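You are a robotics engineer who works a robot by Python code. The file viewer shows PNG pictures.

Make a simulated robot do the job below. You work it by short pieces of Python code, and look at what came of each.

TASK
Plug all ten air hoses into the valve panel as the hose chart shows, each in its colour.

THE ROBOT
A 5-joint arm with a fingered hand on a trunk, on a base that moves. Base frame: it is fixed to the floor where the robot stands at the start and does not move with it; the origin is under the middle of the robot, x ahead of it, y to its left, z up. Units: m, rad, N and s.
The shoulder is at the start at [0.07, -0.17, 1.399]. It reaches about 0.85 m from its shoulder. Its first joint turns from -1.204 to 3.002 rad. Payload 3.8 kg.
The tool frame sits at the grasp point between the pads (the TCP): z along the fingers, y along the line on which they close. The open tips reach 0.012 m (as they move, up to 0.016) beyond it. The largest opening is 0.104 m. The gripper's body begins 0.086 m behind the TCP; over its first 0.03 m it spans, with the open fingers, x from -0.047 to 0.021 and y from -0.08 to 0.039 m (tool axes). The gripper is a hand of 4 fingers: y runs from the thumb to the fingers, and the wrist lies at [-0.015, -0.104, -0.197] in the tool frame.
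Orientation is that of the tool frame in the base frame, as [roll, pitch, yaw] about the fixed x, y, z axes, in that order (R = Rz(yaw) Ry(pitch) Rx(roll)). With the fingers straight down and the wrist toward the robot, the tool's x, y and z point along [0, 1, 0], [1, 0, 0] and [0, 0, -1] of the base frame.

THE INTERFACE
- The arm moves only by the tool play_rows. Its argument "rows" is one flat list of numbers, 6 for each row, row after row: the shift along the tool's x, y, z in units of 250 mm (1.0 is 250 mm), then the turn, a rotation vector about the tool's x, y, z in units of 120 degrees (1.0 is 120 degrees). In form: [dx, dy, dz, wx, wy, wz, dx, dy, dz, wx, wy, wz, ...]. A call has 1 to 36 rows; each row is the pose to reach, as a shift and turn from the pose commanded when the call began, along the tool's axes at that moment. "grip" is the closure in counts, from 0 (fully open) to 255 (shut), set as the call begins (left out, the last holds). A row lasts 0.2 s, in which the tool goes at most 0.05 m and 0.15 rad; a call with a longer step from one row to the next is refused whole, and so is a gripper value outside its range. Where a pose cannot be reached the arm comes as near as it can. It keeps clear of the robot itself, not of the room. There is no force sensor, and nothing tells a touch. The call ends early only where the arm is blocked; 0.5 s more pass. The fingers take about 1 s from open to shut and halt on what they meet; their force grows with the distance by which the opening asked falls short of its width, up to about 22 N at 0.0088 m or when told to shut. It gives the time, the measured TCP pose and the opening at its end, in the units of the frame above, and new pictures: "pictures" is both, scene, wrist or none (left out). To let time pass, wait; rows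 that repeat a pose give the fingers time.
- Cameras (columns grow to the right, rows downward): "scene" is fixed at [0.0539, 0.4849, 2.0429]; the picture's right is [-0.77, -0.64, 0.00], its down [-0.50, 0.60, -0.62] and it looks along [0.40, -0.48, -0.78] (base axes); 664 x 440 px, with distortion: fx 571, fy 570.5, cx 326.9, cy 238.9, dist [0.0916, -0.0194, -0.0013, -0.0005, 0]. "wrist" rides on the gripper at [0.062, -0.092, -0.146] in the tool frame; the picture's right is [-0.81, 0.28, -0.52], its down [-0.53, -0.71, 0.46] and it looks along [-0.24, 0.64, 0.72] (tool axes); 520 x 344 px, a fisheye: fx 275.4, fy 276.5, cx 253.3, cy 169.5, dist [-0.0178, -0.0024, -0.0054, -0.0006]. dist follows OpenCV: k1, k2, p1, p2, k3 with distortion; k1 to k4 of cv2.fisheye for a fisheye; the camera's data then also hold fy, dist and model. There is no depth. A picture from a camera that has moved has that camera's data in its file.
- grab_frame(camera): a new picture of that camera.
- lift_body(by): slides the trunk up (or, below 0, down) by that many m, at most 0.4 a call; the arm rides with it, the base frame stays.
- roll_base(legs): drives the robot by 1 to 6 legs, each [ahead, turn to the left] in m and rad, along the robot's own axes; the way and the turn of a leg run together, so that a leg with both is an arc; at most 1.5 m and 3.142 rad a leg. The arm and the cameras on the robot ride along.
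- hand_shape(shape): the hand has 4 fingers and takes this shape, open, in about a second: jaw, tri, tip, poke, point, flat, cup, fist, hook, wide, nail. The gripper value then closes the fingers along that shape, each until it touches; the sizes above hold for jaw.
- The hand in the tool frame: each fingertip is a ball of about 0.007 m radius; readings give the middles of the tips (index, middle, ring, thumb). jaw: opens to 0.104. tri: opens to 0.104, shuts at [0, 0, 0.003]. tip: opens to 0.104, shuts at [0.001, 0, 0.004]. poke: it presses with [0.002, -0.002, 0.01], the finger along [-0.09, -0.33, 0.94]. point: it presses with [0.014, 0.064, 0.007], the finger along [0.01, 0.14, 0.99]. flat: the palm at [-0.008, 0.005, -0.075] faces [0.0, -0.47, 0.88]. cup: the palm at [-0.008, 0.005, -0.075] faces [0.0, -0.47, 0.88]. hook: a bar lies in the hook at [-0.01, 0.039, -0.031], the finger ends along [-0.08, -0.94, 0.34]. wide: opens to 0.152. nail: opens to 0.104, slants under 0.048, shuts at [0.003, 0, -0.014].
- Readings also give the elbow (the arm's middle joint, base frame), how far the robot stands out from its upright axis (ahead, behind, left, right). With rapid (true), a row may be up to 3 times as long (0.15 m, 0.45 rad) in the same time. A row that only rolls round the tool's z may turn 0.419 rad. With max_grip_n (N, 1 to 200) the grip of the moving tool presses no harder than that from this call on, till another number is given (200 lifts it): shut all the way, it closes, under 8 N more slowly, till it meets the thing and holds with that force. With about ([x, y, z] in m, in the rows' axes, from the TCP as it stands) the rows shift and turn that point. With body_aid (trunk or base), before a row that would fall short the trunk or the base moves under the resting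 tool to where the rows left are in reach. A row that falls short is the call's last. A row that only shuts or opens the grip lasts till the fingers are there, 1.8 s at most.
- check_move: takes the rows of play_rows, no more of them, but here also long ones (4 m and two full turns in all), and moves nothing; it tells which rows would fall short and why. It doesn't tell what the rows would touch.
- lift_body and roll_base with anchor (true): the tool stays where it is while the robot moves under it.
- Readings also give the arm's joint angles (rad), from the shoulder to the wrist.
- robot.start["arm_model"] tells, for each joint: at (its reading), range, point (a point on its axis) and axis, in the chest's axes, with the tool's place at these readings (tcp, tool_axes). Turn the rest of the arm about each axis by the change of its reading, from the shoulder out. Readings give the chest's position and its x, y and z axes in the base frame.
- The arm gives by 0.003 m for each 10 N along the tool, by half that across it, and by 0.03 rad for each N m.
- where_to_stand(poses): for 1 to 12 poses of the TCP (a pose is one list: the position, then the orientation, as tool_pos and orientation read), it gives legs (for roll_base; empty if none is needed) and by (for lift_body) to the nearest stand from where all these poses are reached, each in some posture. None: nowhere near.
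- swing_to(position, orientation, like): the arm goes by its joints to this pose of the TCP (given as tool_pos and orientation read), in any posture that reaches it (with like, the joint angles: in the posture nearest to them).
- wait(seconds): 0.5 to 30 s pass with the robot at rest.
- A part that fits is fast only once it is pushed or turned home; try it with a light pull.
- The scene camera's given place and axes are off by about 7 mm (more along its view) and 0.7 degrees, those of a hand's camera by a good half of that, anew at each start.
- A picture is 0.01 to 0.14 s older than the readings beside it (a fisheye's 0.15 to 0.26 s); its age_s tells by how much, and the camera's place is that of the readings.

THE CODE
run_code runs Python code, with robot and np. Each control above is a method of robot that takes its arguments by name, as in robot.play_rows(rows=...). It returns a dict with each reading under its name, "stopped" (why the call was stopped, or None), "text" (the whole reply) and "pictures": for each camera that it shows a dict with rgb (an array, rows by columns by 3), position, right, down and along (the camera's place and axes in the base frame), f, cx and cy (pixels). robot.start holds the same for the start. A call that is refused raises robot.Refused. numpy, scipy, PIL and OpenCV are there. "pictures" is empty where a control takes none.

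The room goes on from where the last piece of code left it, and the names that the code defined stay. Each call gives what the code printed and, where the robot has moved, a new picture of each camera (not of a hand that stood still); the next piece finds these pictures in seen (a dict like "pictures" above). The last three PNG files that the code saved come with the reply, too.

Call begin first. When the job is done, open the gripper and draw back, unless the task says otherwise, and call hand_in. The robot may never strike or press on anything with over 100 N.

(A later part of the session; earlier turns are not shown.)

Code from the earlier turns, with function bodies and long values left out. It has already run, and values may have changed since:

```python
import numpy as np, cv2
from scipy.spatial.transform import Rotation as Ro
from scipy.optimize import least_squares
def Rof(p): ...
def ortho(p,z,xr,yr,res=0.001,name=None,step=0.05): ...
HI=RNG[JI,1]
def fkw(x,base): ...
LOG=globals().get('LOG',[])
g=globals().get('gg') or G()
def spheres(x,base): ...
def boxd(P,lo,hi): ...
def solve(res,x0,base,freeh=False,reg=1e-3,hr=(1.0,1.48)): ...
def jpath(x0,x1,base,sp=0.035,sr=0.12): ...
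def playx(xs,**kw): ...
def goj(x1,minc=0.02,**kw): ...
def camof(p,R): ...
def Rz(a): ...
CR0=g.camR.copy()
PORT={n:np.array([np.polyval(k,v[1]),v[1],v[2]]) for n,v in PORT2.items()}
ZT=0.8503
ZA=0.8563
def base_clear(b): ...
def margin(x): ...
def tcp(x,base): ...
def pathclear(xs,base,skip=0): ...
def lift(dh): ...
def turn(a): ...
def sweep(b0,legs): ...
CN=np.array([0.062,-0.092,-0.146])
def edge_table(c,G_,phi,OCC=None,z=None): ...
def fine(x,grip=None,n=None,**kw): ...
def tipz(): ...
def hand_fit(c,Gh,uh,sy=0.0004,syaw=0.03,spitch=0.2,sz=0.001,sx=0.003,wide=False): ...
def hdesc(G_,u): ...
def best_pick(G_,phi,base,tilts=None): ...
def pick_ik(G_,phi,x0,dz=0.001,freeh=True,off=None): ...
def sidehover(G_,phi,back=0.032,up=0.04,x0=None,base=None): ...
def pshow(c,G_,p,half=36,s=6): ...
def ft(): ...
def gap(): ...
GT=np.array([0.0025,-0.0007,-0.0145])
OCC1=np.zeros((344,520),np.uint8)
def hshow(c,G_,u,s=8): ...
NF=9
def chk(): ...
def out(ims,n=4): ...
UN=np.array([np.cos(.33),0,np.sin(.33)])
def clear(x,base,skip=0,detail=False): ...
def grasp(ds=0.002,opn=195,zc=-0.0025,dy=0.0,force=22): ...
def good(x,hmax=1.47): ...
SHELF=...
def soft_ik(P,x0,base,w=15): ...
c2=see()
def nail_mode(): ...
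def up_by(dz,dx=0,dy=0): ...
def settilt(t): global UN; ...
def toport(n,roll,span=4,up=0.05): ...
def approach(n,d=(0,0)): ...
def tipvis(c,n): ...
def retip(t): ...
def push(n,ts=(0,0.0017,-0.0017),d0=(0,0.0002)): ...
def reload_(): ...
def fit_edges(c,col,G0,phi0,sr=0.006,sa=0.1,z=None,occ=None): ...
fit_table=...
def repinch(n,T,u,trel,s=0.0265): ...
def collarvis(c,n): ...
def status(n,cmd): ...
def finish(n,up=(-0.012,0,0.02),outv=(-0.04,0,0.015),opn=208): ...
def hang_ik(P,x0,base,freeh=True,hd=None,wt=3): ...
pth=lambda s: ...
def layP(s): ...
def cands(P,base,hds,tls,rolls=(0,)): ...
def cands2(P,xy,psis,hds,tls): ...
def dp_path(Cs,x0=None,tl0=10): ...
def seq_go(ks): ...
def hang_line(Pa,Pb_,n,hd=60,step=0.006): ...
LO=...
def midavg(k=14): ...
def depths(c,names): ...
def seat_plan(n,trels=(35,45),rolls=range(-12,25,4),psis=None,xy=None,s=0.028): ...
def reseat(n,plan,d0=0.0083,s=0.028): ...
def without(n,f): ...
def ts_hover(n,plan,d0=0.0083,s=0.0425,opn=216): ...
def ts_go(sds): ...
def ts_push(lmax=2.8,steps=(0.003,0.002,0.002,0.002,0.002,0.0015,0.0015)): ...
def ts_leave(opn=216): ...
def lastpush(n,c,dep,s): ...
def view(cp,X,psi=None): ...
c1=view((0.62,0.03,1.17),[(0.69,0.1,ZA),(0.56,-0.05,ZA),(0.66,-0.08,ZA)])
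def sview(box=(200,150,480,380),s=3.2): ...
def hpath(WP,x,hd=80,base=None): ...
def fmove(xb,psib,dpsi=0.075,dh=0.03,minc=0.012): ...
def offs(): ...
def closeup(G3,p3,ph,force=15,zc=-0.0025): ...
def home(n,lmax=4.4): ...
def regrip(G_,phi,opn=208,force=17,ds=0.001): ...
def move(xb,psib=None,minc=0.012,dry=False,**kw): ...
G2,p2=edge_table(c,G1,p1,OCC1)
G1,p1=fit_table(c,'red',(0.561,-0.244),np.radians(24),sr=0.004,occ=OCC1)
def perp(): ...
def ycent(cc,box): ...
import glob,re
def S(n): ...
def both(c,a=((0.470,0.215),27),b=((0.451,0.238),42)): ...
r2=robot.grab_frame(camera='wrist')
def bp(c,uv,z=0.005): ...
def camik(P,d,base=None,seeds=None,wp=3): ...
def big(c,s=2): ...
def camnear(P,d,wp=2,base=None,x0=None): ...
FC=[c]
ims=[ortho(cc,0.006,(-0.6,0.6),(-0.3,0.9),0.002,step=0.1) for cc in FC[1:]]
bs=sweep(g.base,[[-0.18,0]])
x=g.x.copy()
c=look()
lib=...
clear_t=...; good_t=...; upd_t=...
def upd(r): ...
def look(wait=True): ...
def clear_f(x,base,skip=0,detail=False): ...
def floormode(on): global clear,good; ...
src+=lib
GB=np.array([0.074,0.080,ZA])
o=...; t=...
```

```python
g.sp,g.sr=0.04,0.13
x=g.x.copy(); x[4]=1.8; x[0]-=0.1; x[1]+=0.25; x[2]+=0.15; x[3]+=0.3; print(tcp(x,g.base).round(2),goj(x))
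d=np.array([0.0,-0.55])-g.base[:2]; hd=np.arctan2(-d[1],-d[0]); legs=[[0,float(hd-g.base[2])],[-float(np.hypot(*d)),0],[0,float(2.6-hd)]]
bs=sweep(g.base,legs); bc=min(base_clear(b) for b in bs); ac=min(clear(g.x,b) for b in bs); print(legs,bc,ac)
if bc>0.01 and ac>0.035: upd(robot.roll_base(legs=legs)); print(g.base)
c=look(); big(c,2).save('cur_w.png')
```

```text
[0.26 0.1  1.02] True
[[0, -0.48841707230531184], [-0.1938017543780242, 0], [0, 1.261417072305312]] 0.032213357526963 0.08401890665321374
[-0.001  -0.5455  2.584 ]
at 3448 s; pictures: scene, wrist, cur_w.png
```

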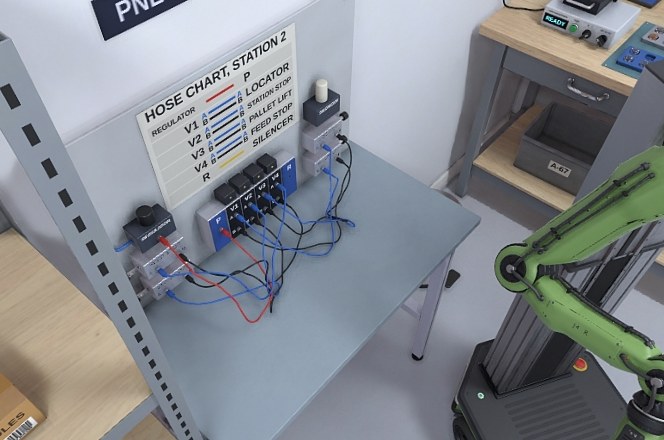

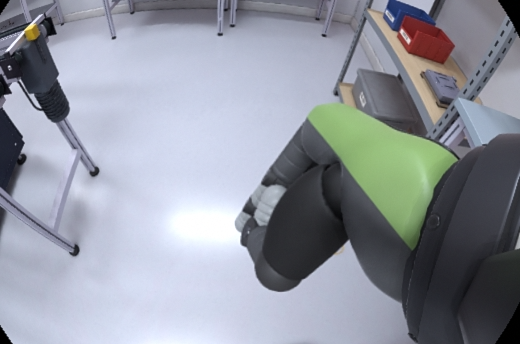

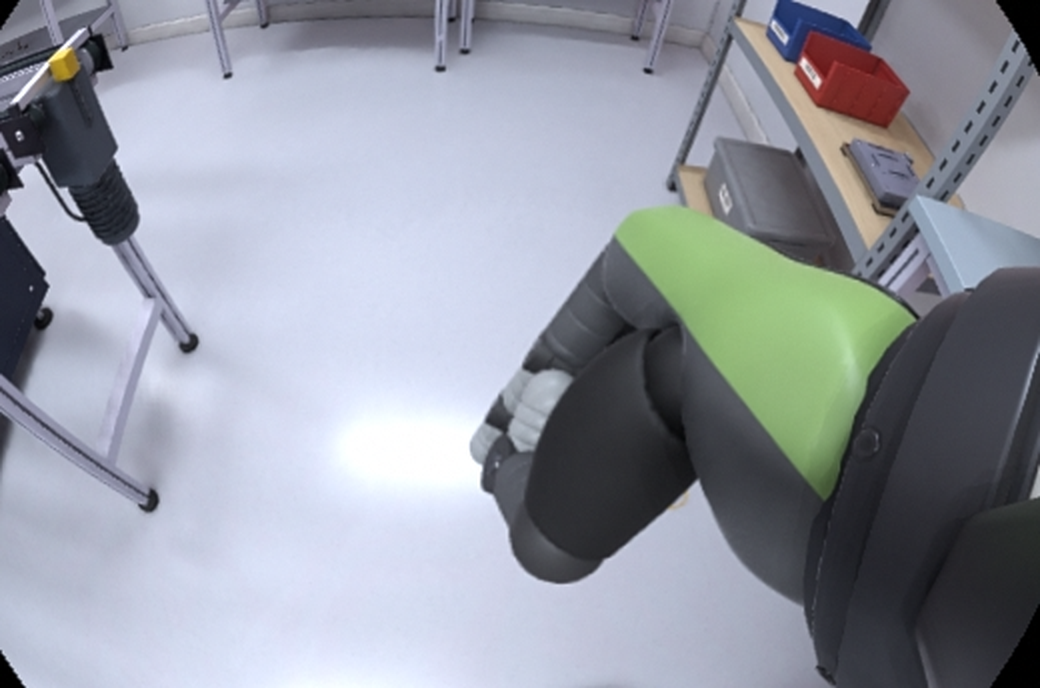

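```python
print([bp(c,(u/2,v/2),0).round(2) for u,v in ((149,499),(188,342))])
nail_mode(); floormode(True); settilt(21)
v=best_pick(GB,np.pi,g.base); print(v)
xp=v[1].copy(); xh=xp.copy(); xh[5]+=0.04; xh=sidehover(GB,np.pi,x0=xh,base=g.base)
xa=np.r_[xh[:5],g.x[5]]; xs=jpath(g.x,xa,g.base)
pc=pathclear(xs,g.base); pl=min(clear(np.r_[xh[:5],h],g.base) for h in np.linspace(xh[5],g.x[5],20)); print(xh.round(2),pc,pl,g.x[5])
if pc>0.03 and pl>0.02:
    playx(xs); lift(-0.35); lift(xh[5]+0.16-g.x[5]); c=look(); print(g.x.round(3),g.p); big(c,2).save('cur_w.png')
```

```text
[array([-0.93,  0.13,  0.  ]), array([-0.92,  0.56,  0.  ])]
(np.float64(1.9757795171292338), array([-0.6146,  0.8992,  1.258 , -0.164 ,  1.854 ,  1.42  ]), 21)
[-0.67  0.93  1.19 -0.06  1.9   1.46] 0.0996368784719103 0.039183370001741887 2.2914
[-0.663  0.923  1.178 -0.054  1.892  1.621] [0.1068 0.0778 1.0399]
at 3464 s; pictures: scene, wrist, cur_w.png
```

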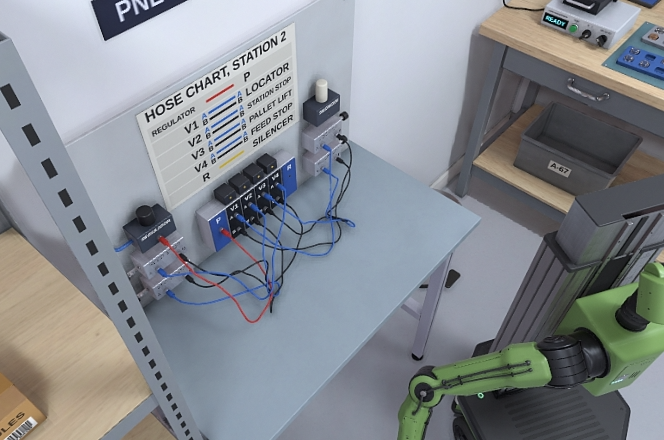

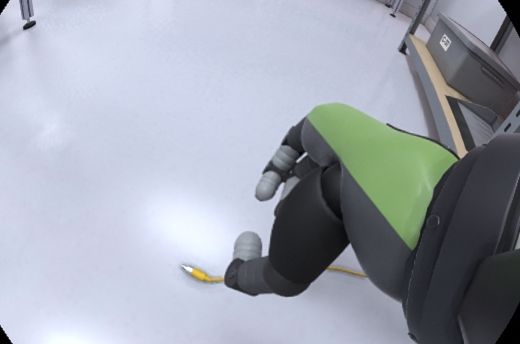

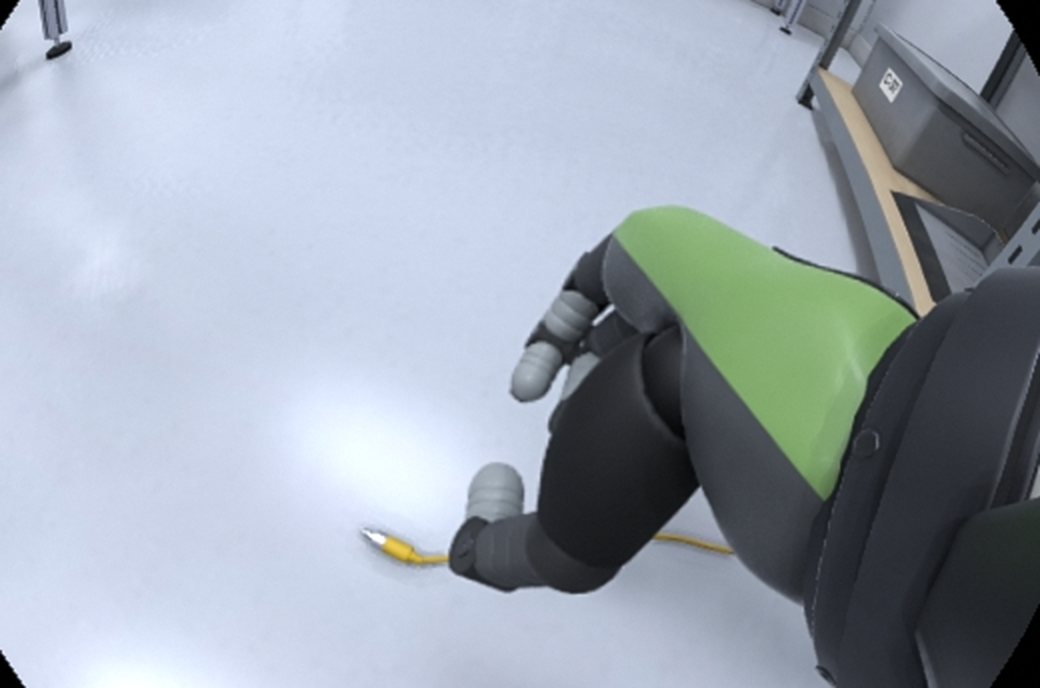

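```python
c1=c; G1,p1=fit_table(c1,'yellow',GB,np.pi,sr=0.012,occ=OCC1); G1,p1=edge_table(c1,G1,p1,OCC1); print(G1,np.degrees(p1))
lift(xh[5]+0.01-g.x[5]); c2=look(); G2,p2=fit_table(c2,'yellow',G1,p1,sr=0.006,occ=OCC1); G2,p2=edge_table(c2,G2,p2,OCC1); print(G2,np.degrees(p2),g.x.round(3))
r1=G1-c1['position']; r2=G2-c2['position']; t=np.linalg.lstsq(np.c_[r1,-r2],c2['position']-c1['position'],rcond=None)[0]; print('tri',c1['position']+t[0]*r1,c2['position']+t[1]*r2)
g.pk=(G2,p2,'yellow'); out([pshow(c1,G1,p1,s=5),pshow(c2,G2,p2,s=5)])
```

```text
Traceback (most recent call last):
  File "code393", line 1, in <module>
    c1=c; G1,p1=fit_table(c1,'yellow',GB,np.pi,sr=0.012,occ=OCC1); G1,p1=edge_table(c1,G1,p1,OCC1); print(G1,np.degrees(p1))
                                                                         ~~~~~~~~~~^^^^^^^^^^^^^^^
TypeError: 'str' object is not callable
at 3464 s; pictures: none, as the robot has not moved
```

```python
defs=set(re.findall(r'^def (\w+)\(',src,flags=re.M))
bad=[n for n in defs if not callable(globals().get(n))]; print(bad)
mine='S src L o a b d P res lib both bp big hd t q v bc ac pc pl ms legs FC GB r1 r2 c1 c2 G_ Ga Gb pa pb xs xa xh xp x rr i1 bs uv r camnear camik CN_ CA_ f k n allsrc psi bx by'.split()
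print([m for m in mine if m in defs],[m for m in mine if re.search(r'^(.*;\s*)?'+m+r'\s*=[^=]',"\n".join(l for l in src.split('\n') if l and not l[0].isspace() and not l.startswith('def')),flags=re.M)])
S('nm')
```

```text
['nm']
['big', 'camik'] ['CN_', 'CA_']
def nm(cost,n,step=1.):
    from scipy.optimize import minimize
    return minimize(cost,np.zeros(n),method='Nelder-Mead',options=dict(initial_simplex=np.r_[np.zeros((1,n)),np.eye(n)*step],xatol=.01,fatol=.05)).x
at 3464 s; pictures: none, as the robot has not moved
```

```python
exec(list(re.finditer(r'^def nm\(.*?(?=^\S)',src+'\nX',flags=re.S|re.M))[-1].group(0))
c1=c; G1,p1=fit_table(c1,'yellow',GB,np.pi,sr=0.012,occ=OCC1); G1,p1=edge_table(c1,G1,p1,OCC1); print(G1,np.degrees(p1))
lift(xh[5]+0.01-g.x[5]); c2=look(); G2,p2=fit_table(c2,'yellow',G1,p1,sr=0.006,occ=OCC1); G2,p2=edge_table(c2,G2,p2,OCC1); print(G2,np.degrees(p2),g.x.round(3))
r1=G1-c1['position']; r2=G2-c2['position']; t=np.linalg.lstsq(np.c_[r1,-r2],c2['position']-c1['position'],rcond=None)[0]; print('tri',c1['position']+t[0]*r1,c2['position']+t[1]*r2)
g.pk=(G2,p2,'yellow'); out([pshow(c1,G1,p1,s=5),pshow(c2,G2,p2,s=5)])
```

```text
[0.0737 0.0805 0.8563] 181.27894219528685
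[0.073  0.0808 0.8563] 174.6661769514754 [-0.674  0.932  1.189 -0.058  1.902  1.469]
tri [0.074  0.0798 0.859 ] [0.0735 0.0796 0.859 ]
at 3466 s; pictures: scene, wrist, o248.png
```

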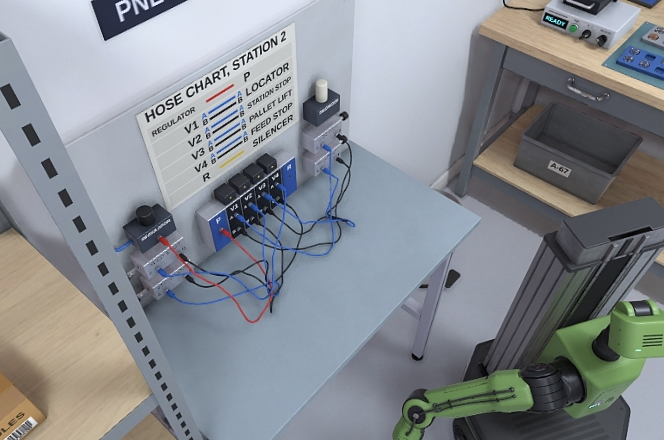

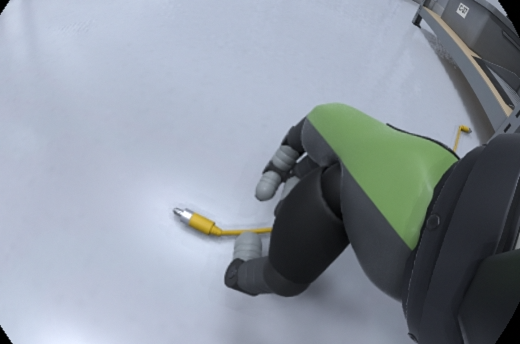

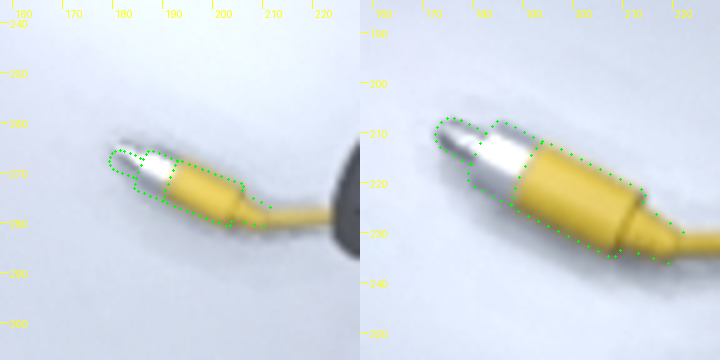

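```python
x,e=pick_ik(G2,p2,np.r_[g.x[:5],g.x[5]-0.05],dz=0,off=offs()); print(x.round(3),e.round(1))
if x[5]>1.40:
    ims=grasp(ds=0.001,opn=195,force=10); out(ims); print(g.x.round(3),gap())
```

```text
[-0.504  0.799  1.145 -0.187  1.796  1.45 ] [-0.  0. -0.  0.  0.  0.]
refit [0.2 0.9 0. ] 2.0
down [ 0.  -0.1  0.  -0.7 -1.1 -0.5] [0.8582, 0.8601]
down2 [0.8575, 0.8587]
shut idx [  3.8   8.9 -14.9] th [  4.4 -13.3 -15.6] gap 22.2 G [  2.9  -2.8 -12.7] tilt 22.5 yaw -2.8 tip [26.9 -4.  -2.8]
priors [  2.2  -2.8 -11.9] [  2.2  -3.4 -11.8]
up idx [  3.8   9.  -13.1] th [  2.9 -13.5 -15.9] gap 22.7 G [  3.2  -3.  -12.3] tilt 21.6 yaw -2.1 tip [27.4 -3.9 -2.7]
[-0.44   0.756  1.025 -0.075  1.731  1.482] 0.022691408065609323
at 3479 s; pictures: scene, wrist, o249.png
```

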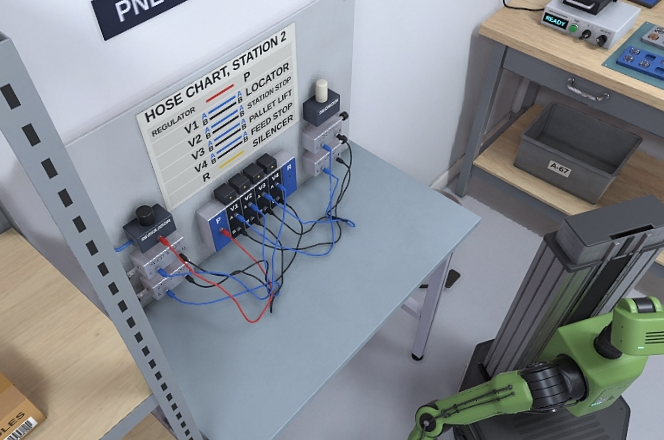

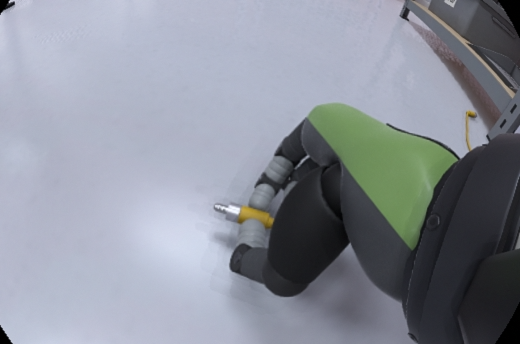

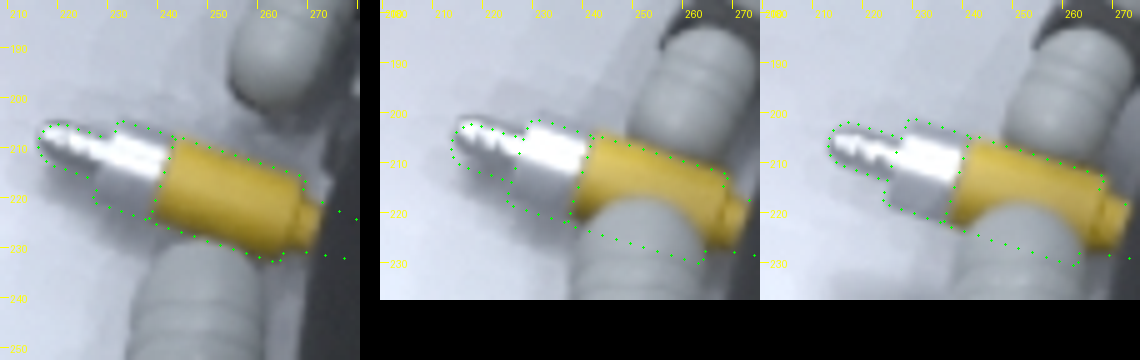

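```python
for i in range(3):
    upd(robot.wait(seconds=9.5)); c=look(); g.Gh,g.uh=hand_fit(c,g.Gh,g.uh); print(g.r['clock'],ft(),hdesc(g.Gh,g.uh))
    if gap()<0.0195 or g.Gh[2]>-0.0085: break
out([hshow(c,g.Gh,g.uh,5)])
```

```text
3489.5 idx [  3.7   9.7 -13.7] th [  3.8 -14.  -14.8] gap 23.7 G [  3.6  -3.1 -11.7] tilt 17.6 yaw -1.4 tip [28.4 -3.7 -3.9]
3499.5 idx [  4.    9.6 -12.9] th [  3.6 -13.3 -14.6] gap 23.0 G [  2.9  -3.1 -12. ] tilt 23.7 yaw -1.6 tip [26.7 -3.8 -1.6]
3509.5 idx [  4.    9.6 -12.9] th [  3.8 -13.2 -15. ] gap 22.9 G [  3.2  -3.1 -12. ] tilt 23.3 yaw -0.7 tip [27.1 -3.4 -1.7]
at 3510 s; pictures: scene, wrist, o250.png
```

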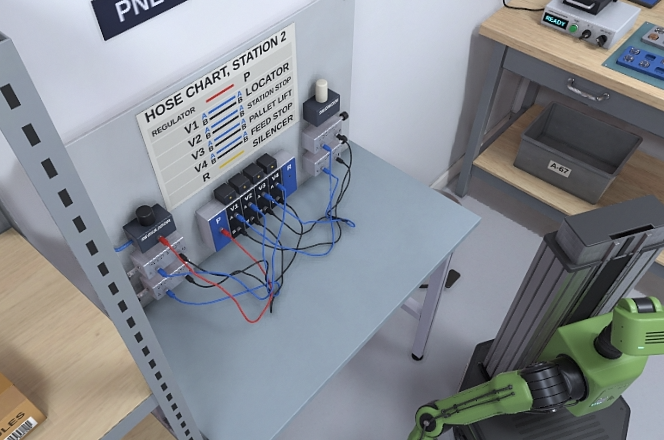

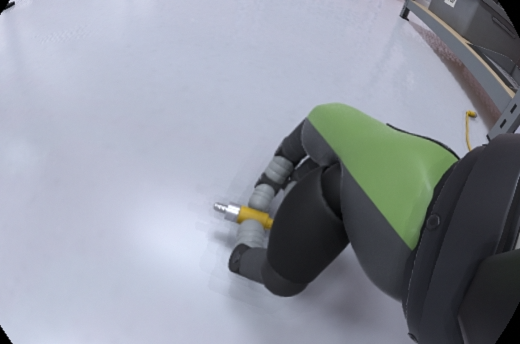

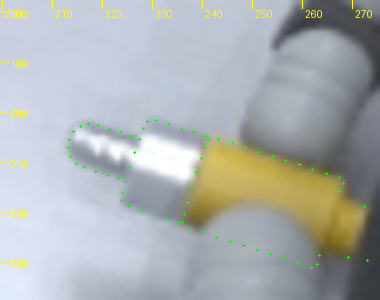

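```python
floormode(False); x0=g.x.copy(); b0=g.base.copy(); b1=np.r_[b0[:2],1.19]
xP=best_pick(np.array([0.56,-0.46,ZA]),0.0,b1,(14,))[1]; HH=xP[5]; print('xP',xP.round(2))
def down_ik(P,x0,b,w=0.6,reg=0.08):
    return solve(lambda p,R:np.r_[(p+R@GT-P)*30,(Rz(b[2]).T@R[:,2]-Rz(b[2]).T@np.array([0,0,-1.]))*w],x0,b,reg=reg)[0]
def rpos(b,rad,deg,z): a=b[2]+np.radians(deg); return np.array([b[0]+rad*np.cos(a),b[1]+rad*np.sin(a),z])
xU=down_ik(rpos(b1,0.58,-45,1.51),np.r_[0.3,0.9,1.9,-1.5,2.2,HH],b1); xV=down_ik(np.array([0.55,0.04,1.50]),xU,b1)
def rep(x,b):
    p,R=fkw(x,b); print(x.round(2),tcp(x,b).round(3),'z',R[:,2].round(2),'x',R[:,0].round(2),round(clear(x,b),3),round(margin(x),2))
rep(xU,b1); rep(xV,b1); rep(np.r_[xU[:5],x0[5]],b0)
def laypath(xV,xP,b,zend=0.868,n=22):
    Pa=tcp(xV,b); Pb=tcp(xP,b); Pb[2]=zend; xs=[]
    for t in np.linspace(0,1,n+1)[1:]:
        s=min(1,t*1.15); xs.append(soft_ik(Pa+(Pb-Pa)*t,xV+(np.r_[xP[:5],xV[5]]-xV)*s,b,w=3+12*t))
    return xs
xs=laypath(xV,xP,b1)
for x in xs[3::4]+[xs[-1]]: rep(x,b1)
print(max(Ro.from_matrix(fkw(a,b1)[1].T@fkw(b_,b1)[1]).magnitude() for a,b_ in zip([xV]+xs[:-1],xs)))
floormode(True); xs=jpath(g.x,np.r_[xU[:5],g.x[5]],g.base,0.035,0.1); print(len(xs),[tcp(x,g.base).round(2).tolist() for x in xs[::4]],[round(clear(x,g.base),3) for x in xs[::4]])
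```

```text
xP [ 0.04  0.49  1.19 -1.73  2.69  1.44]
[ 0.8   0.94  2.48 -1.98 -0.    1.44] [ 0.553 -0.303  1.514] z [ 0.86  0.   -0.51] x [-0.33  0.76 -0.56] 0.094 0.03
[ 1.66  0.21  0.66 -1.55  0.    1.44] [0.55 0.04 1.5 ] z [ 0.05  0.11 -0.99] x [-0.83  0.55  0.02] 0.144 0.46
[ 0.8   0.94  2.48 -1.98 -0.    0.63] [-0.142  0.042  0.706] z [ 0.15  0.85 -0.51] x [-0.8  -0.19 -0.56] 0.094 0.03
[ 1.5   0.3   0.7  -1.98  0.4   1.44] [ 0.552 -0.05   1.385] z [-0.39 -0.14 -0.91] x [-0.48  0.88  0.07] 0.155 0.03
[ 0.68  0.47  1.86 -1.98  1.16  1.44] [ 0.554 -0.14   1.27 ] z [-0.01  0.36 -0.93] x [0.04 0.93 0.36] 0.113 0.03
[ 0.31  0.57  1.98 -1.98  1.78  1.44] [ 0.556 -0.229  1.155] z [ 0.1   0.41 -0.91] x [0.5  0.77 0.4 ] 0.123 0.03
[ 0.08  0.57  1.84 -1.98  2.32  1.44] [ 0.558 -0.319  1.04 ] z [ 0.22  0.31 -0.92] x [0.84 0.42 0.34] 0.123 0.03
[ 0.1   0.5   1.36 -1.96  2.66  1.44] [ 0.56  -0.409  0.925] z [ 0.24  0.   -0.97] x [ 0.97 -0.    0.24] 0.068 0.05
[ 0.03  0.5   1.22 -1.76  2.7   1.44] [ 0.561 -0.454  0.868] z [ 0.25 -0.01 -0.97] x [0.97 0.   0.25] 0.011 0.25
0.702594541697793
31 [[0.05, 0.1, 0.89], [-0.06, 0.15, 0.96], [-0.14, 0.18, 1.05], [-0.2, 0.19, 1.16], [-0.23, 0.18, 1.27], [-0.23, 0.15, 1.38], [-0.21, 0.12, 1.47], [-0.17, 0.07, 1.53]] [np.float64(0.031), np.float64(0.084), np.float64(0.091), np.float64(0.103), np.float64(0.119), np.float64(0.14), np.float64(0.164), np.float64(0.125)]
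at 3510 s; pictures: none, as the robot has not moved
```

```python
floormode(False)
def ik2(P,x0,b,wu=0.5,reg=0.25,xr=None):
    xr=x0 if xr is None else xr
    def f(v):
        x=np.r_[v,x0[5]]; p,R=fkw(x,b); return np.r_[(p+R@GT-P)*50,((R@UN)-[0,0,1])*wu,reg*(v-xr[:5])]
    lo=LO+0.15; hi=HI-0.15; lo=lo.copy(); lo[1]=0.3; lo[2]=0.7
    return np.r_[least_squares(f,np.clip(x0[:5],lo+1e-3,hi-1e-3),bounds=(lo,hi)).x,x0[5]]
def rep(x,b):
    p,R=fkw(x,b); print(x.round(2),tcp(x,b).round(3),'z',R[:,2].round(2),'u',(R@UN).round(2),round(clear(x,b),3),round(margin(x),2))
xU=ik2(rpos(b1,0.62,-42,1.51),np.r_[0.8,0.7,1.8,-1.3,2.6,HH],b1); xV=ik2(np.array([0.54,0.04,1.50]),xU,b1)
rep(xU,b1); rep(xV,b1)
def laypath(xV,xP,b,zend=0.868,n=24):
    Pa=tcp(xV,b); Pb=tcp(xP,b); Pb[2]=zend; xs=[]; x=xV
    for t in np.linspace(0,1,n+1)[1:]:
        x=ik2(Pa+(Pb-Pa)*t,x,b,wu=0,xr=xV+(np.r_[xP[:5],xV[5]]-xV)*t); xs.append(x)
    return xs
xs=laypath(xV,xP,b1)
for x in xs[3::4]: rep(x,b1)
print(max(Ro.from_matrix(fkw(a,b1)[1].T@fkw(b_,b1)[1]).magnitude() for a,b_ in zip([xV]+xs[:-1],xs)))
floormode(True); xs=jpath(g.x,np.r_[xU[:5],g.x[5]],g.base,0.035,0.1); print(len(xs))
for x in xs[::4]+[xs[-1]]: rep(x,g.base)
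```

```text
[ 0.65  0.91  2.36 -1.86  2.85  1.44] [ 0.581 -0.253  1.515] z [0.56 0.8  0.23] u [ 0.5  -0.16  0.85] 0.136 0.15
[ 0.83  0.3   1.55 -0.54  1.81  1.44] [0.541 0.038 1.5  ] z [-0.12  0.96  0.24] u [-0.15  0.1   0.98] 0.099 0.7
[ 0.48  0.5   1.86 -0.71  1.97  1.44] [ 0.545 -0.044  1.395] z [-0.07  1.    0.05] u [-0.1   0.29  0.95] 0.105 0.65
[ 0.21  0.67  2.09 -1.1   2.12  1.44] [ 0.548 -0.126  1.289] z [ 0.07  0.96 -0.27] u [0.09 0.58 0.81] 0.144 0.43
[ 0.06  0.68  2.15 -1.51  2.26  1.44] [ 0.551 -0.208  1.184] z [ 0.21  0.8  -0.56] u [0.45 0.7  0.55] 0.131 0.36
[ 0.03  0.61  2.   -1.85  2.4   1.44] [ 0.554 -0.29   1.079] z [ 0.29  0.51 -0.81] u [0.8  0.55 0.22] 0.13 0.16
[-0.04  0.56  1.73 -1.86  2.55  1.44] [ 0.558 -0.372  0.973] z [ 0.29  0.26 -0.92] u [0.95 0.33 0.02] 0.114 0.15
[ 0.04  0.5   1.2  -1.76  2.7   1.44] [ 0.561 -0.454  0.868] z [ 0.24 -0.02 -0.97] u [ 0.99 -0.01 -0.1 ] 0.011 0.24
0.15015949518322247
30
[-0.4   0.76  1.07 -0.13  1.77  1.48] [0.047 0.098 0.889] z [-0.42  0.06 -0.91] u [-0.99  0.11  0.09] 0.031 0.75
[-0.26  0.78  1.25 -0.37  1.92  1.48] [-0.056  0.146  0.958] z [-0.55  0.16 -0.82] u [-0.94  0.23  0.26] 0.084 0.89
[-0.11  0.8   1.43 -0.61  2.07  1.48] [-0.14   0.178  1.05 ] z [-0.66  0.27 -0.7 ] u [-0.84  0.33  0.43] 0.089 0.93
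[ 0.03  0.82  1.6  -0.85  2.22  1.48] [-0.2    0.193  1.156] z [-0.75  0.37 -0.55] u [-0.69  0.41  0.59] 0.098 0.79
[ 0.18  0.84  1.78 -1.08  2.37  1.48] [-0.235  0.189  1.267] z [-0.8   0.46 -0.38] u [-0.51  0.46  0.73] 0.111 0.64
[ 0.32  0.86  1.96 -1.32  2.52  1.48] [-0.244  0.169  1.374] z [-0.81  0.55 -0.2 ] u [-0.29  0.48  0.82] 0.128 0.49
[ 0.47  0.88  2.14 -1.56  2.67  1.48] [-0.23   0.135  1.468] z [-0.78  0.62 -0.  ] u [-0.05  0.49  0.87] 0.148 0.34
[ 0.61  0.91  2.32 -1.8   2.81  1.48] [-0.197  0.091  1.542] z [-0.71  0.68  0.18] u [0.19 0.47 0.86] 0.15 0.19
[ 0.65  0.91  2.36 -1.86  2.85  1.48] [-0.186  0.079  1.557] z [-0.68  0.69  0.23] u [0.25 0.46 0.85] 0.136 0.15
at 3510 s; pictures: none, as the robot has not moved
```

```python
xs=jpath(g.x,np.r_[xU[:5],g.x[5]],g.base,0.04,0.12); ok=playx(xs); print(ok,g.x.round(2),g.p.round(3),ft())
c=look(); G_,u_=hand_fit(c,g.Gh,g.uh,wide=True); print(g.r['clock'],ft(),hdesc(G_,u_)); out([hshow(c,G_,u_,5)])
```

```text
True [ 0.65  0.91  2.36 -1.86  2.84  1.48] [-0.199  0.087  1.557] idx [  4.2   7.7 -13.1] th [  3.8 -13.2 -15. ] gap 21.0
3516.7 idx [  4.2   7.7 -13.1] th [  3.8 -13.2 -15. ] gap 21.0 G [  3.2  -3.2 -11. ] tilt 20.4 yaw -0.4 tip [27.6 -3.4 -1.9]
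at 3517 s; pictures: scene, wrist, o251.png
```

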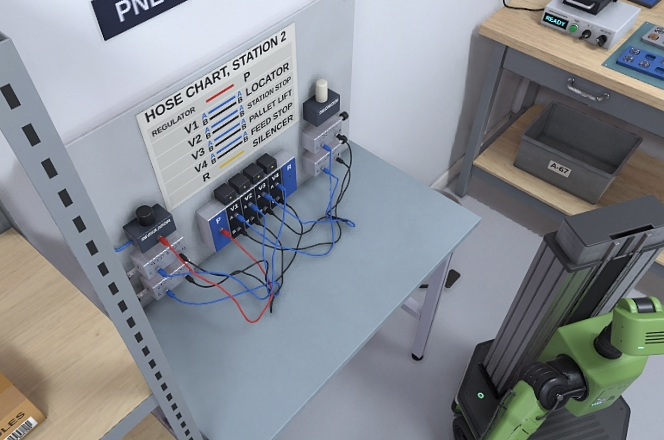

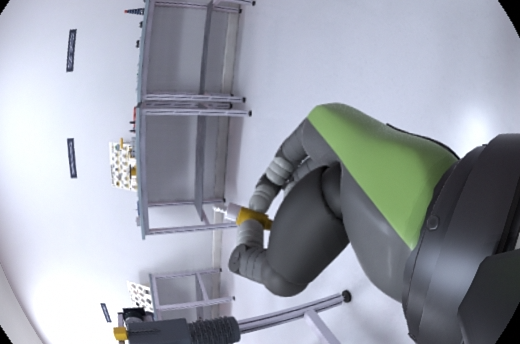

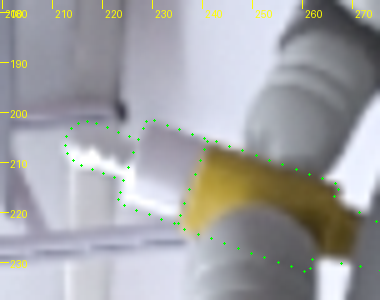

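```python
g.Gh,g.uh=G_,u_; ims=[]
for i in range(2):
    upd(robot.wait(seconds=4)); c=look(False); g.Gh,g.uh=hand_fit(c,g.Gh,g.uh); print(g.r['clock'],ft(),hdesc(g.Gh,g.uh)); ims.append(hshow(c,g.Gh,g.uh,5))
    if gap()<0.0195: break
out(ims)
```

```text
3523.8 idx [  4.2   7.7 -13.1] th [  2.8 -12.9 -15.5] gap 20.8 G [  2.3  -3.2 -10.6] tilt 26.4 yaw -0.3 tip [25.6 -3.4  1. ]
3527.8 idx [  4.2   7.7 -13.1] th [  2.8 -12.9 -15.5] gap 20.8 G [  2.2  -3.3 -10.2] tilt 24.4 yaw 0.2 tip [25.9 -3.3  0.5]
at 3528 s; pictures: scene, wrist, o252.png
```

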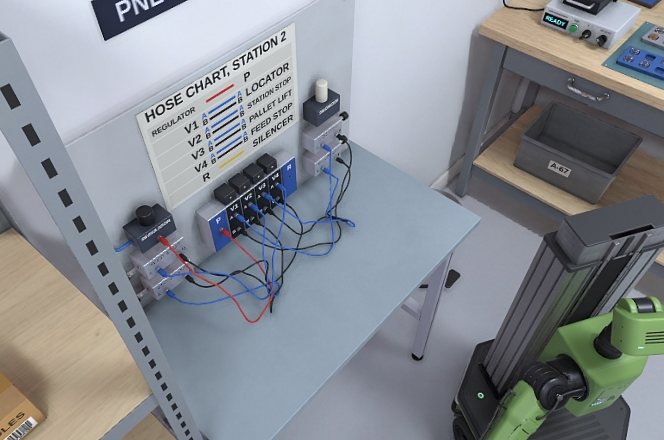

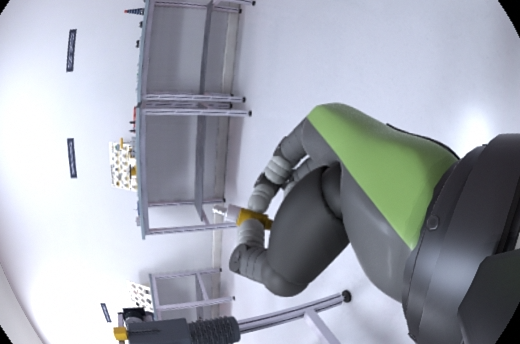

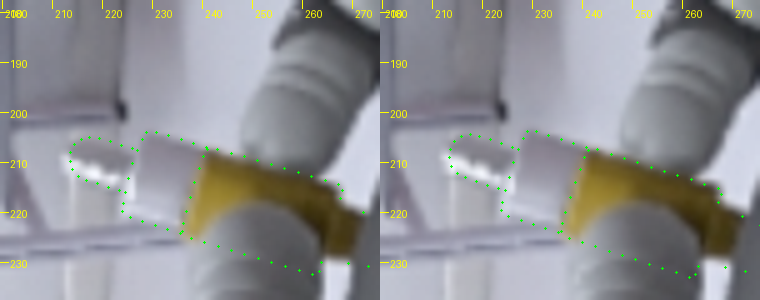

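```python
floormode(False)
lift(0.4); chk(); print(ft()); lift(min(0.4,1.44-g.x[5])); chk(); print(ft())
xV=ik2(np.array([0.54,0.04,1.51]),np.r_[xV[:5],g.x[5]],b1); xs=jpath(g.x,xV,g.base,0.04,0.13)
sw=min(clear(xV,np.r_[g.base[:2],a]) for a in np.linspace(g.base[2],1.19,30)); print(len(xs),pathclear(xs,g.base),sw)
assert sw>0.06 and pathclear(xs,g.base)>0.04
playx(xs); chk(); turn(1.19-g.base[2]); chk(); print(g.r['clock'],g.base,g.p,ft())
```

```text
idx [  4.2   7.7 -13.1] th [  3.9 -12.6 -15.2] gap 20.4
idx [  4.2   7.7 -13.1] th [  3.9 -12.6 -15.2] gap 20.4
9 0.1019548388454053 0.1019548388454053
3545.4 [-0.0008 -0.5436  1.204 ] [0.5354 0.057  1.5135] idx [  4.2   7.7 -13.1] th [  3.9 -12.6 -15.2] gap 20.4
at 3546 s; pictures: scene, wrist
```

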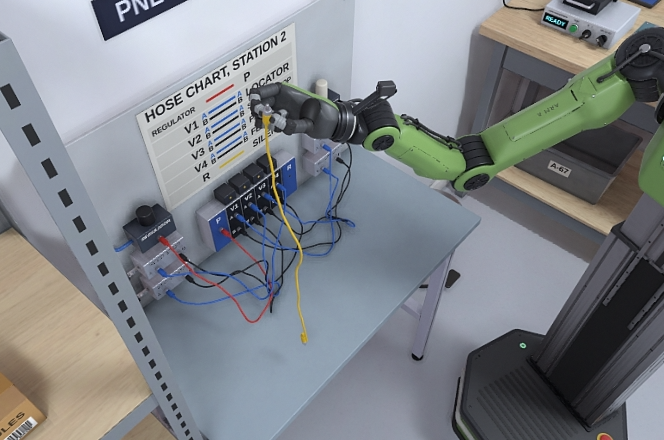

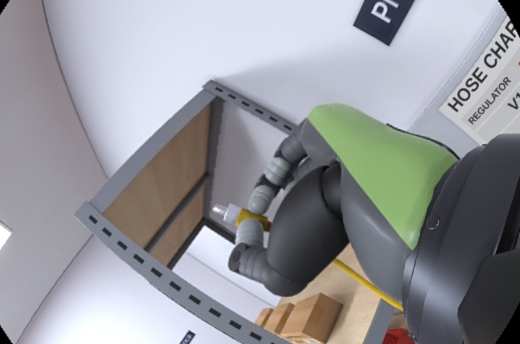

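```python
xP2=pick_ik(np.array([0.56,-0.45,ZA]),0.0,np.r_[xP[:5],g.x[5]],dz=0.01,freeh=False)[0]
xs=laypath(g.x.copy(),xP2,g.base,zend=0.870,n=30); pc=min(clear(x,g.base,4) for x in xs); print(pc,xs[-1].round(2),min(tcp(x,g.base)[2] for x in xs))
assert pc>0.02
playx(xs); print(g.r['clock'],g.p,ft()); c=look(); print(tipz()); out([sview((200,180,480,400))])
```

```text
0.05175390844771025 [-0.    0.51  1.28 -1.78  2.75  1.43] 0.869997364262922
3555.2 [ 0.5631 -0.4554  0.8545] idx [  4.2   7.7 -13.1] th [  3.4 -12.4 -15. ] gap 20.2
[0.8684, 0.8704]
at 3556 s; pictures: scene, wrist, o253.png
```

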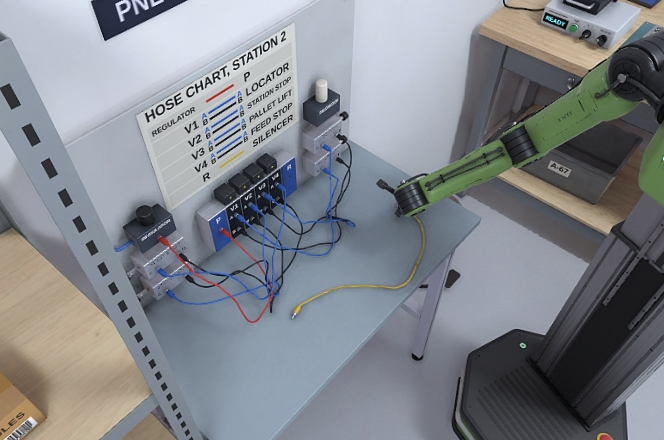

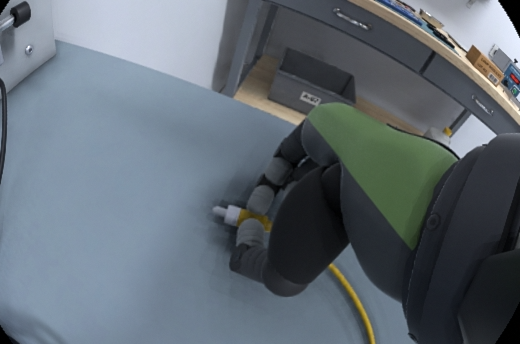

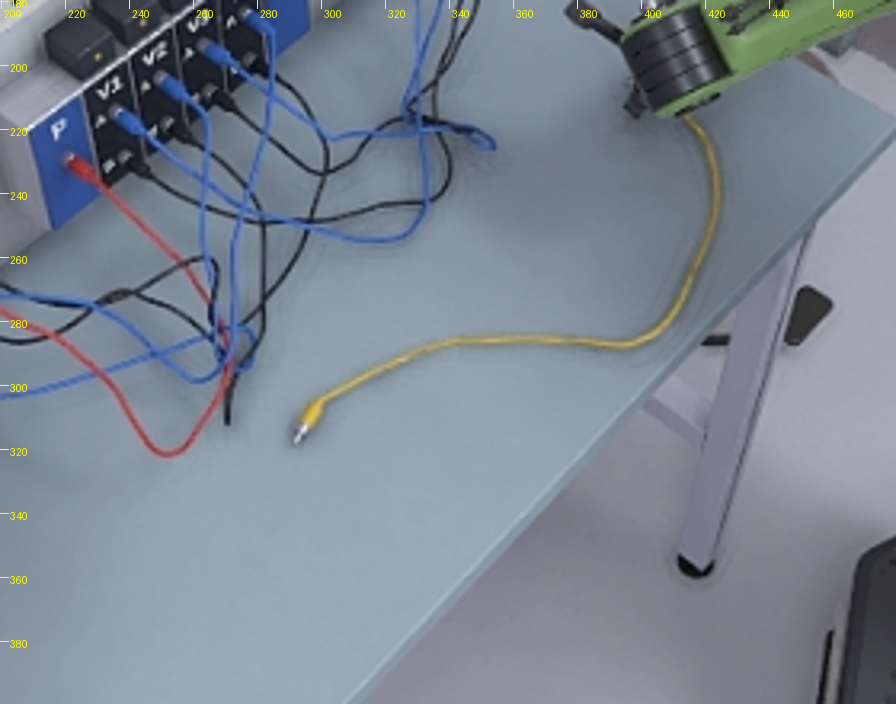

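```python
settilt(14); g.sp,g.sr=0.015,0.08
Gt=np.array([0.60,-0.475,ZA]); x,e=pick_ik(Gt,np.radians(-5),g.x,dz=0.012,freeh=False,off=offs()); print(x.round(2),e.round(1))
playx(jpath(g.x,x,g.base,0.012,0.06)); look(); chk()
x,e=pick_ik(Gt,np.radians(-5),g.x,dz=0.002,freeh=False,off=offs()); fine(x); look(); print(e.round(1),tipz())
g.hold=False; upd(robot.play_rows(rows=[0]*6*3,grip=195)); lift(min(0.05,1.484-g.x[5])); up_by(0.05,-0.03,0); c=look(); settilt(21)
out([sview((200,150,500,400))])
```

```text
[ 0.04  0.56  1.14 -1.7   2.81  1.43] [-0.   0.1 -0.1 -0.5 -7.1  0.3]
[-0.   0.1 -0.  -0.4 -6.1  0.3] [0.8607, 0.8611]
at 3564 s; pictures: scene, wrist, o254.png
```

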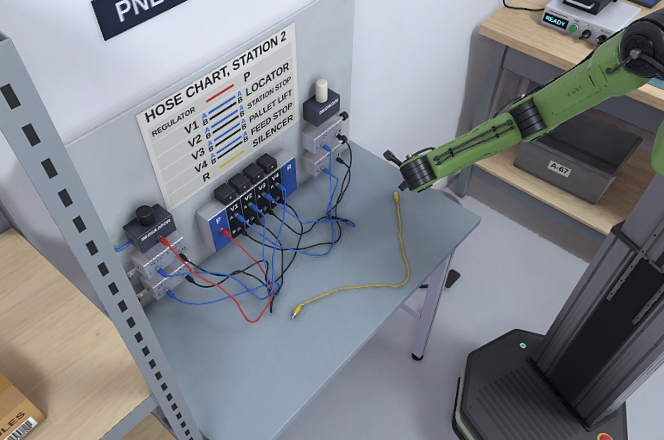

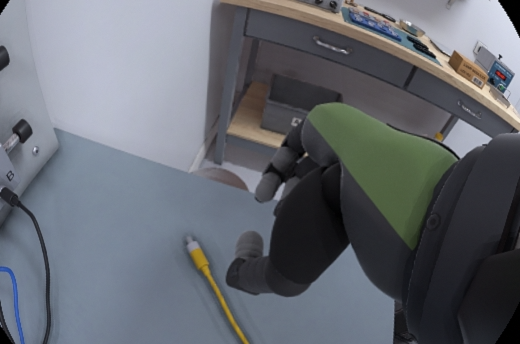

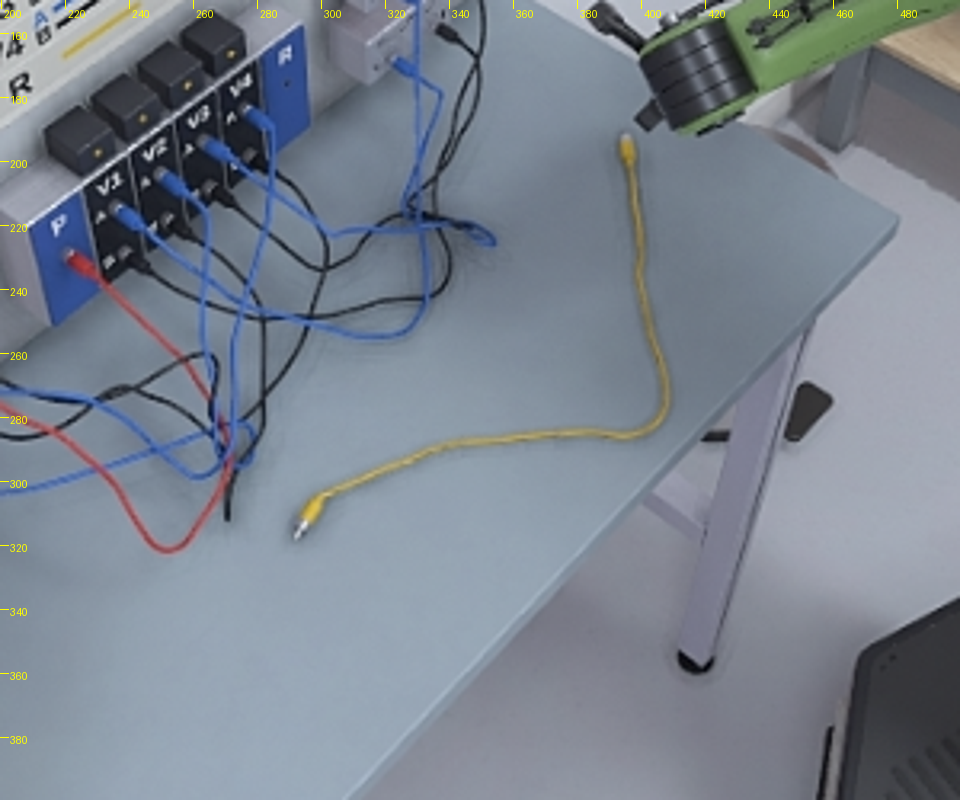

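```python
for n in ['see','depths','seat_plan','ts_hover','ts_go','ts_push','ts_leave','push','home','finish','approach','plan_ins','best_ins','tablemap','pstands','xys']: S(n)
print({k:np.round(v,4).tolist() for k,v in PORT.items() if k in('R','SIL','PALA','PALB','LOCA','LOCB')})
```

```text
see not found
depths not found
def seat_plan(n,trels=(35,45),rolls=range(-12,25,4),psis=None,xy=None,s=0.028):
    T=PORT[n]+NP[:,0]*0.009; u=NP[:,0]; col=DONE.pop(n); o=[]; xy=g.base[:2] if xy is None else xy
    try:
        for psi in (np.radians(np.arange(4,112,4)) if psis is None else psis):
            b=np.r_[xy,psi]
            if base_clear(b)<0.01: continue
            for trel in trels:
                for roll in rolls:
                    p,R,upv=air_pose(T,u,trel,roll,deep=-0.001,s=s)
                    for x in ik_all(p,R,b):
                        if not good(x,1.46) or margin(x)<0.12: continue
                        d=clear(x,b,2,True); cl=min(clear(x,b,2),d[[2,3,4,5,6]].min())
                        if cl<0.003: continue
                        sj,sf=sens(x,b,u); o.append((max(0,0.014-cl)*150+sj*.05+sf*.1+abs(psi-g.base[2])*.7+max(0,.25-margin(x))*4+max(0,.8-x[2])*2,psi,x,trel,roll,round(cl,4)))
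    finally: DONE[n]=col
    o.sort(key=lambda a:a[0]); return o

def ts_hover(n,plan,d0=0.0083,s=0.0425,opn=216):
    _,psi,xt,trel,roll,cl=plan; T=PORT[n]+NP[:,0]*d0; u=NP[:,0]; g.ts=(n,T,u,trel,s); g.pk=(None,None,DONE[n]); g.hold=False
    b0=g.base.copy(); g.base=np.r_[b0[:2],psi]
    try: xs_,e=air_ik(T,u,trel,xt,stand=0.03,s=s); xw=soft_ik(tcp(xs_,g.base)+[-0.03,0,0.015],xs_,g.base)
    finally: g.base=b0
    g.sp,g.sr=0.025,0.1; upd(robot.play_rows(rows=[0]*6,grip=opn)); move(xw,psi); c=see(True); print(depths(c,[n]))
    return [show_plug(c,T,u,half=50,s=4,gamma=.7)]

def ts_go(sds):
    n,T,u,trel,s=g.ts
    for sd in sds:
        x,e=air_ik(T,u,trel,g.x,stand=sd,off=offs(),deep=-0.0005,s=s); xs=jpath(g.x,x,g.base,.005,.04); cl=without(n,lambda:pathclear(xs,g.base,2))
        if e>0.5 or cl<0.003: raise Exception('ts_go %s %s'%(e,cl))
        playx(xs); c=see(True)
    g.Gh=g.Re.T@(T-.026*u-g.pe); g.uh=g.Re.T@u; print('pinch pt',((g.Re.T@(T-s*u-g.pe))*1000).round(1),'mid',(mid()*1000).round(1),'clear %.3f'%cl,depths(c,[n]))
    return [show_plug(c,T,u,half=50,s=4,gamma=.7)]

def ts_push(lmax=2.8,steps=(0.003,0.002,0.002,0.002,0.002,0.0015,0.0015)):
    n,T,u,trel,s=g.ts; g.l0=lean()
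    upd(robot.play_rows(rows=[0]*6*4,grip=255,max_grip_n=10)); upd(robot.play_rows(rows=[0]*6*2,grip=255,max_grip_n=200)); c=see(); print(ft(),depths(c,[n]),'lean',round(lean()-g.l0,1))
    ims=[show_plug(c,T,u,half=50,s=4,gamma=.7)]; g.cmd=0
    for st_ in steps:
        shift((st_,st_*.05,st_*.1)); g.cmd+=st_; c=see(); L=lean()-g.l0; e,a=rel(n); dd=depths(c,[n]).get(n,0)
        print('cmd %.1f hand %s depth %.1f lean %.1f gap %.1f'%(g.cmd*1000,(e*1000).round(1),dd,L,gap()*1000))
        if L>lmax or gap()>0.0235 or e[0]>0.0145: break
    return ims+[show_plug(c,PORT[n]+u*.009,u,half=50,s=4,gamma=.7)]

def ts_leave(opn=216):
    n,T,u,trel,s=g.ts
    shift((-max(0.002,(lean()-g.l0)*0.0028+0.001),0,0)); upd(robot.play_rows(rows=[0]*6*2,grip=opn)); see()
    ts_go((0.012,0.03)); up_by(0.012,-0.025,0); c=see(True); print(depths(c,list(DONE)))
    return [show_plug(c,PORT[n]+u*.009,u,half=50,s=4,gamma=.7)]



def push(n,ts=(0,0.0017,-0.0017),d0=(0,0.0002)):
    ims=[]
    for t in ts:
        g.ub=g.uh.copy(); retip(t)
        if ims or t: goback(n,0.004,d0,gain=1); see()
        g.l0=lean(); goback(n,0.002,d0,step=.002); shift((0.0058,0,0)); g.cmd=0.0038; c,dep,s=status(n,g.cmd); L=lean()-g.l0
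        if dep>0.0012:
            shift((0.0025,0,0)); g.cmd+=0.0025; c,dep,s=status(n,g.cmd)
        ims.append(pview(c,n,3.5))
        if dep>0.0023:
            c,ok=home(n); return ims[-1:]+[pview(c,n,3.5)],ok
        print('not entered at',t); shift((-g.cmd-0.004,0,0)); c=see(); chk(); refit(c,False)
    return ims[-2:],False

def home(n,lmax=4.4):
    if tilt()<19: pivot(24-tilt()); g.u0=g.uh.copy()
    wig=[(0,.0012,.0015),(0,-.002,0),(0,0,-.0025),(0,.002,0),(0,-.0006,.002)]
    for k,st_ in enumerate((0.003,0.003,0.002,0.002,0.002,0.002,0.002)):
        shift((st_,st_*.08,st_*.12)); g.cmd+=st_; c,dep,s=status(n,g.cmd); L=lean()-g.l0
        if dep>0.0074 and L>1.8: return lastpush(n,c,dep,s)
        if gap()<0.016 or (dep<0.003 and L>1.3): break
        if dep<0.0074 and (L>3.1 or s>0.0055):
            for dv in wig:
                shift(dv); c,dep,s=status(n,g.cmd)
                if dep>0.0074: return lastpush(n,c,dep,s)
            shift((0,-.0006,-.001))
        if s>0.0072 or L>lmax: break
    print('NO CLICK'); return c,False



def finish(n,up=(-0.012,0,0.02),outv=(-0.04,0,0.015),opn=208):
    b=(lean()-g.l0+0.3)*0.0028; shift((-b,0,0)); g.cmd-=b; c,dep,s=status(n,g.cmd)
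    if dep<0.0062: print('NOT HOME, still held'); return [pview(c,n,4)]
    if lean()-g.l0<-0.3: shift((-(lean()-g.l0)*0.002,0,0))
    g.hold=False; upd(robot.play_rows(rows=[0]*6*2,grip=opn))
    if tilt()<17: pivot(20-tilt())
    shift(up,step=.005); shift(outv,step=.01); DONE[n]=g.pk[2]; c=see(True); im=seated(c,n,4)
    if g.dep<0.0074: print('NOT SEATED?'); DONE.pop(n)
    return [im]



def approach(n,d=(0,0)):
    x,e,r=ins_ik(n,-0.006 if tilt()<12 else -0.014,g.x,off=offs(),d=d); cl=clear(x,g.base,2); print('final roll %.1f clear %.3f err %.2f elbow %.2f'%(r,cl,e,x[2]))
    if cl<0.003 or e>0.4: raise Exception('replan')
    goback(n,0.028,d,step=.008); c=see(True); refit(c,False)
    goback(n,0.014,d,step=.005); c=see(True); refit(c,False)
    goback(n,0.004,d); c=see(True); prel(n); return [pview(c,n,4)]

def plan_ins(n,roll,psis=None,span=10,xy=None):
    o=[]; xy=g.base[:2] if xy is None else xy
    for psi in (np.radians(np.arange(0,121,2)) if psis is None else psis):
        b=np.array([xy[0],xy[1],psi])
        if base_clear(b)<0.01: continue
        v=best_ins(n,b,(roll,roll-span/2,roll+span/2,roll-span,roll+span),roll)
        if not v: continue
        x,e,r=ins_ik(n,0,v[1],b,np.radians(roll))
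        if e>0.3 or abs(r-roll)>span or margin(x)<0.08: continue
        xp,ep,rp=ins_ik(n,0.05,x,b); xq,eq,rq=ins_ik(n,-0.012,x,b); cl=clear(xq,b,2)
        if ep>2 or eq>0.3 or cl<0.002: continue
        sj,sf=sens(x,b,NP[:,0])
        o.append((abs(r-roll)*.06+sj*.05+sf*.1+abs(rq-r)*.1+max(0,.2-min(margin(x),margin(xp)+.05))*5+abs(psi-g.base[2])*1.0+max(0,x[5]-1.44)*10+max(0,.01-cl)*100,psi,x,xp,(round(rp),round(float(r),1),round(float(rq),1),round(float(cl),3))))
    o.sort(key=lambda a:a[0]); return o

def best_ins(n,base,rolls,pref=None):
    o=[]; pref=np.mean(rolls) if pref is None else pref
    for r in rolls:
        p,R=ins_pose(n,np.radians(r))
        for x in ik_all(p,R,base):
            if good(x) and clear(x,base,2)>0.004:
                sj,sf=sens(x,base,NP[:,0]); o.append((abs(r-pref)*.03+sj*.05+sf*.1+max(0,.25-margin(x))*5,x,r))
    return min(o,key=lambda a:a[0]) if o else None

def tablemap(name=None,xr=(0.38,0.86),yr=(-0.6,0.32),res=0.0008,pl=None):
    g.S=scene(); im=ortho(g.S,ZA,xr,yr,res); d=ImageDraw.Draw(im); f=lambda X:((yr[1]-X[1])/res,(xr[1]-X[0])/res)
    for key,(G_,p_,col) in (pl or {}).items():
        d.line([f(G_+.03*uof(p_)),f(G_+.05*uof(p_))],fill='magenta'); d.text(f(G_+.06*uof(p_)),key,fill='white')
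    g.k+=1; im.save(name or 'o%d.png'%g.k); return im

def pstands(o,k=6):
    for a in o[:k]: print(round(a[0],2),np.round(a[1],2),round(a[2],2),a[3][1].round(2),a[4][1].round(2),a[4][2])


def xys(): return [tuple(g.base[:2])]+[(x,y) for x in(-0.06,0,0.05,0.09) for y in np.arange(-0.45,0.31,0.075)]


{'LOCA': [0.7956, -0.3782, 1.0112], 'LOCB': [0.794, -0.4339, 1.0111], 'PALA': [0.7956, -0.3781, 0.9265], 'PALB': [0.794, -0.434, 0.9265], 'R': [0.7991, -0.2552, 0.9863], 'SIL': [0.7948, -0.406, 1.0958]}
at 3564 s; pictures: none, as the robot has not moved
```

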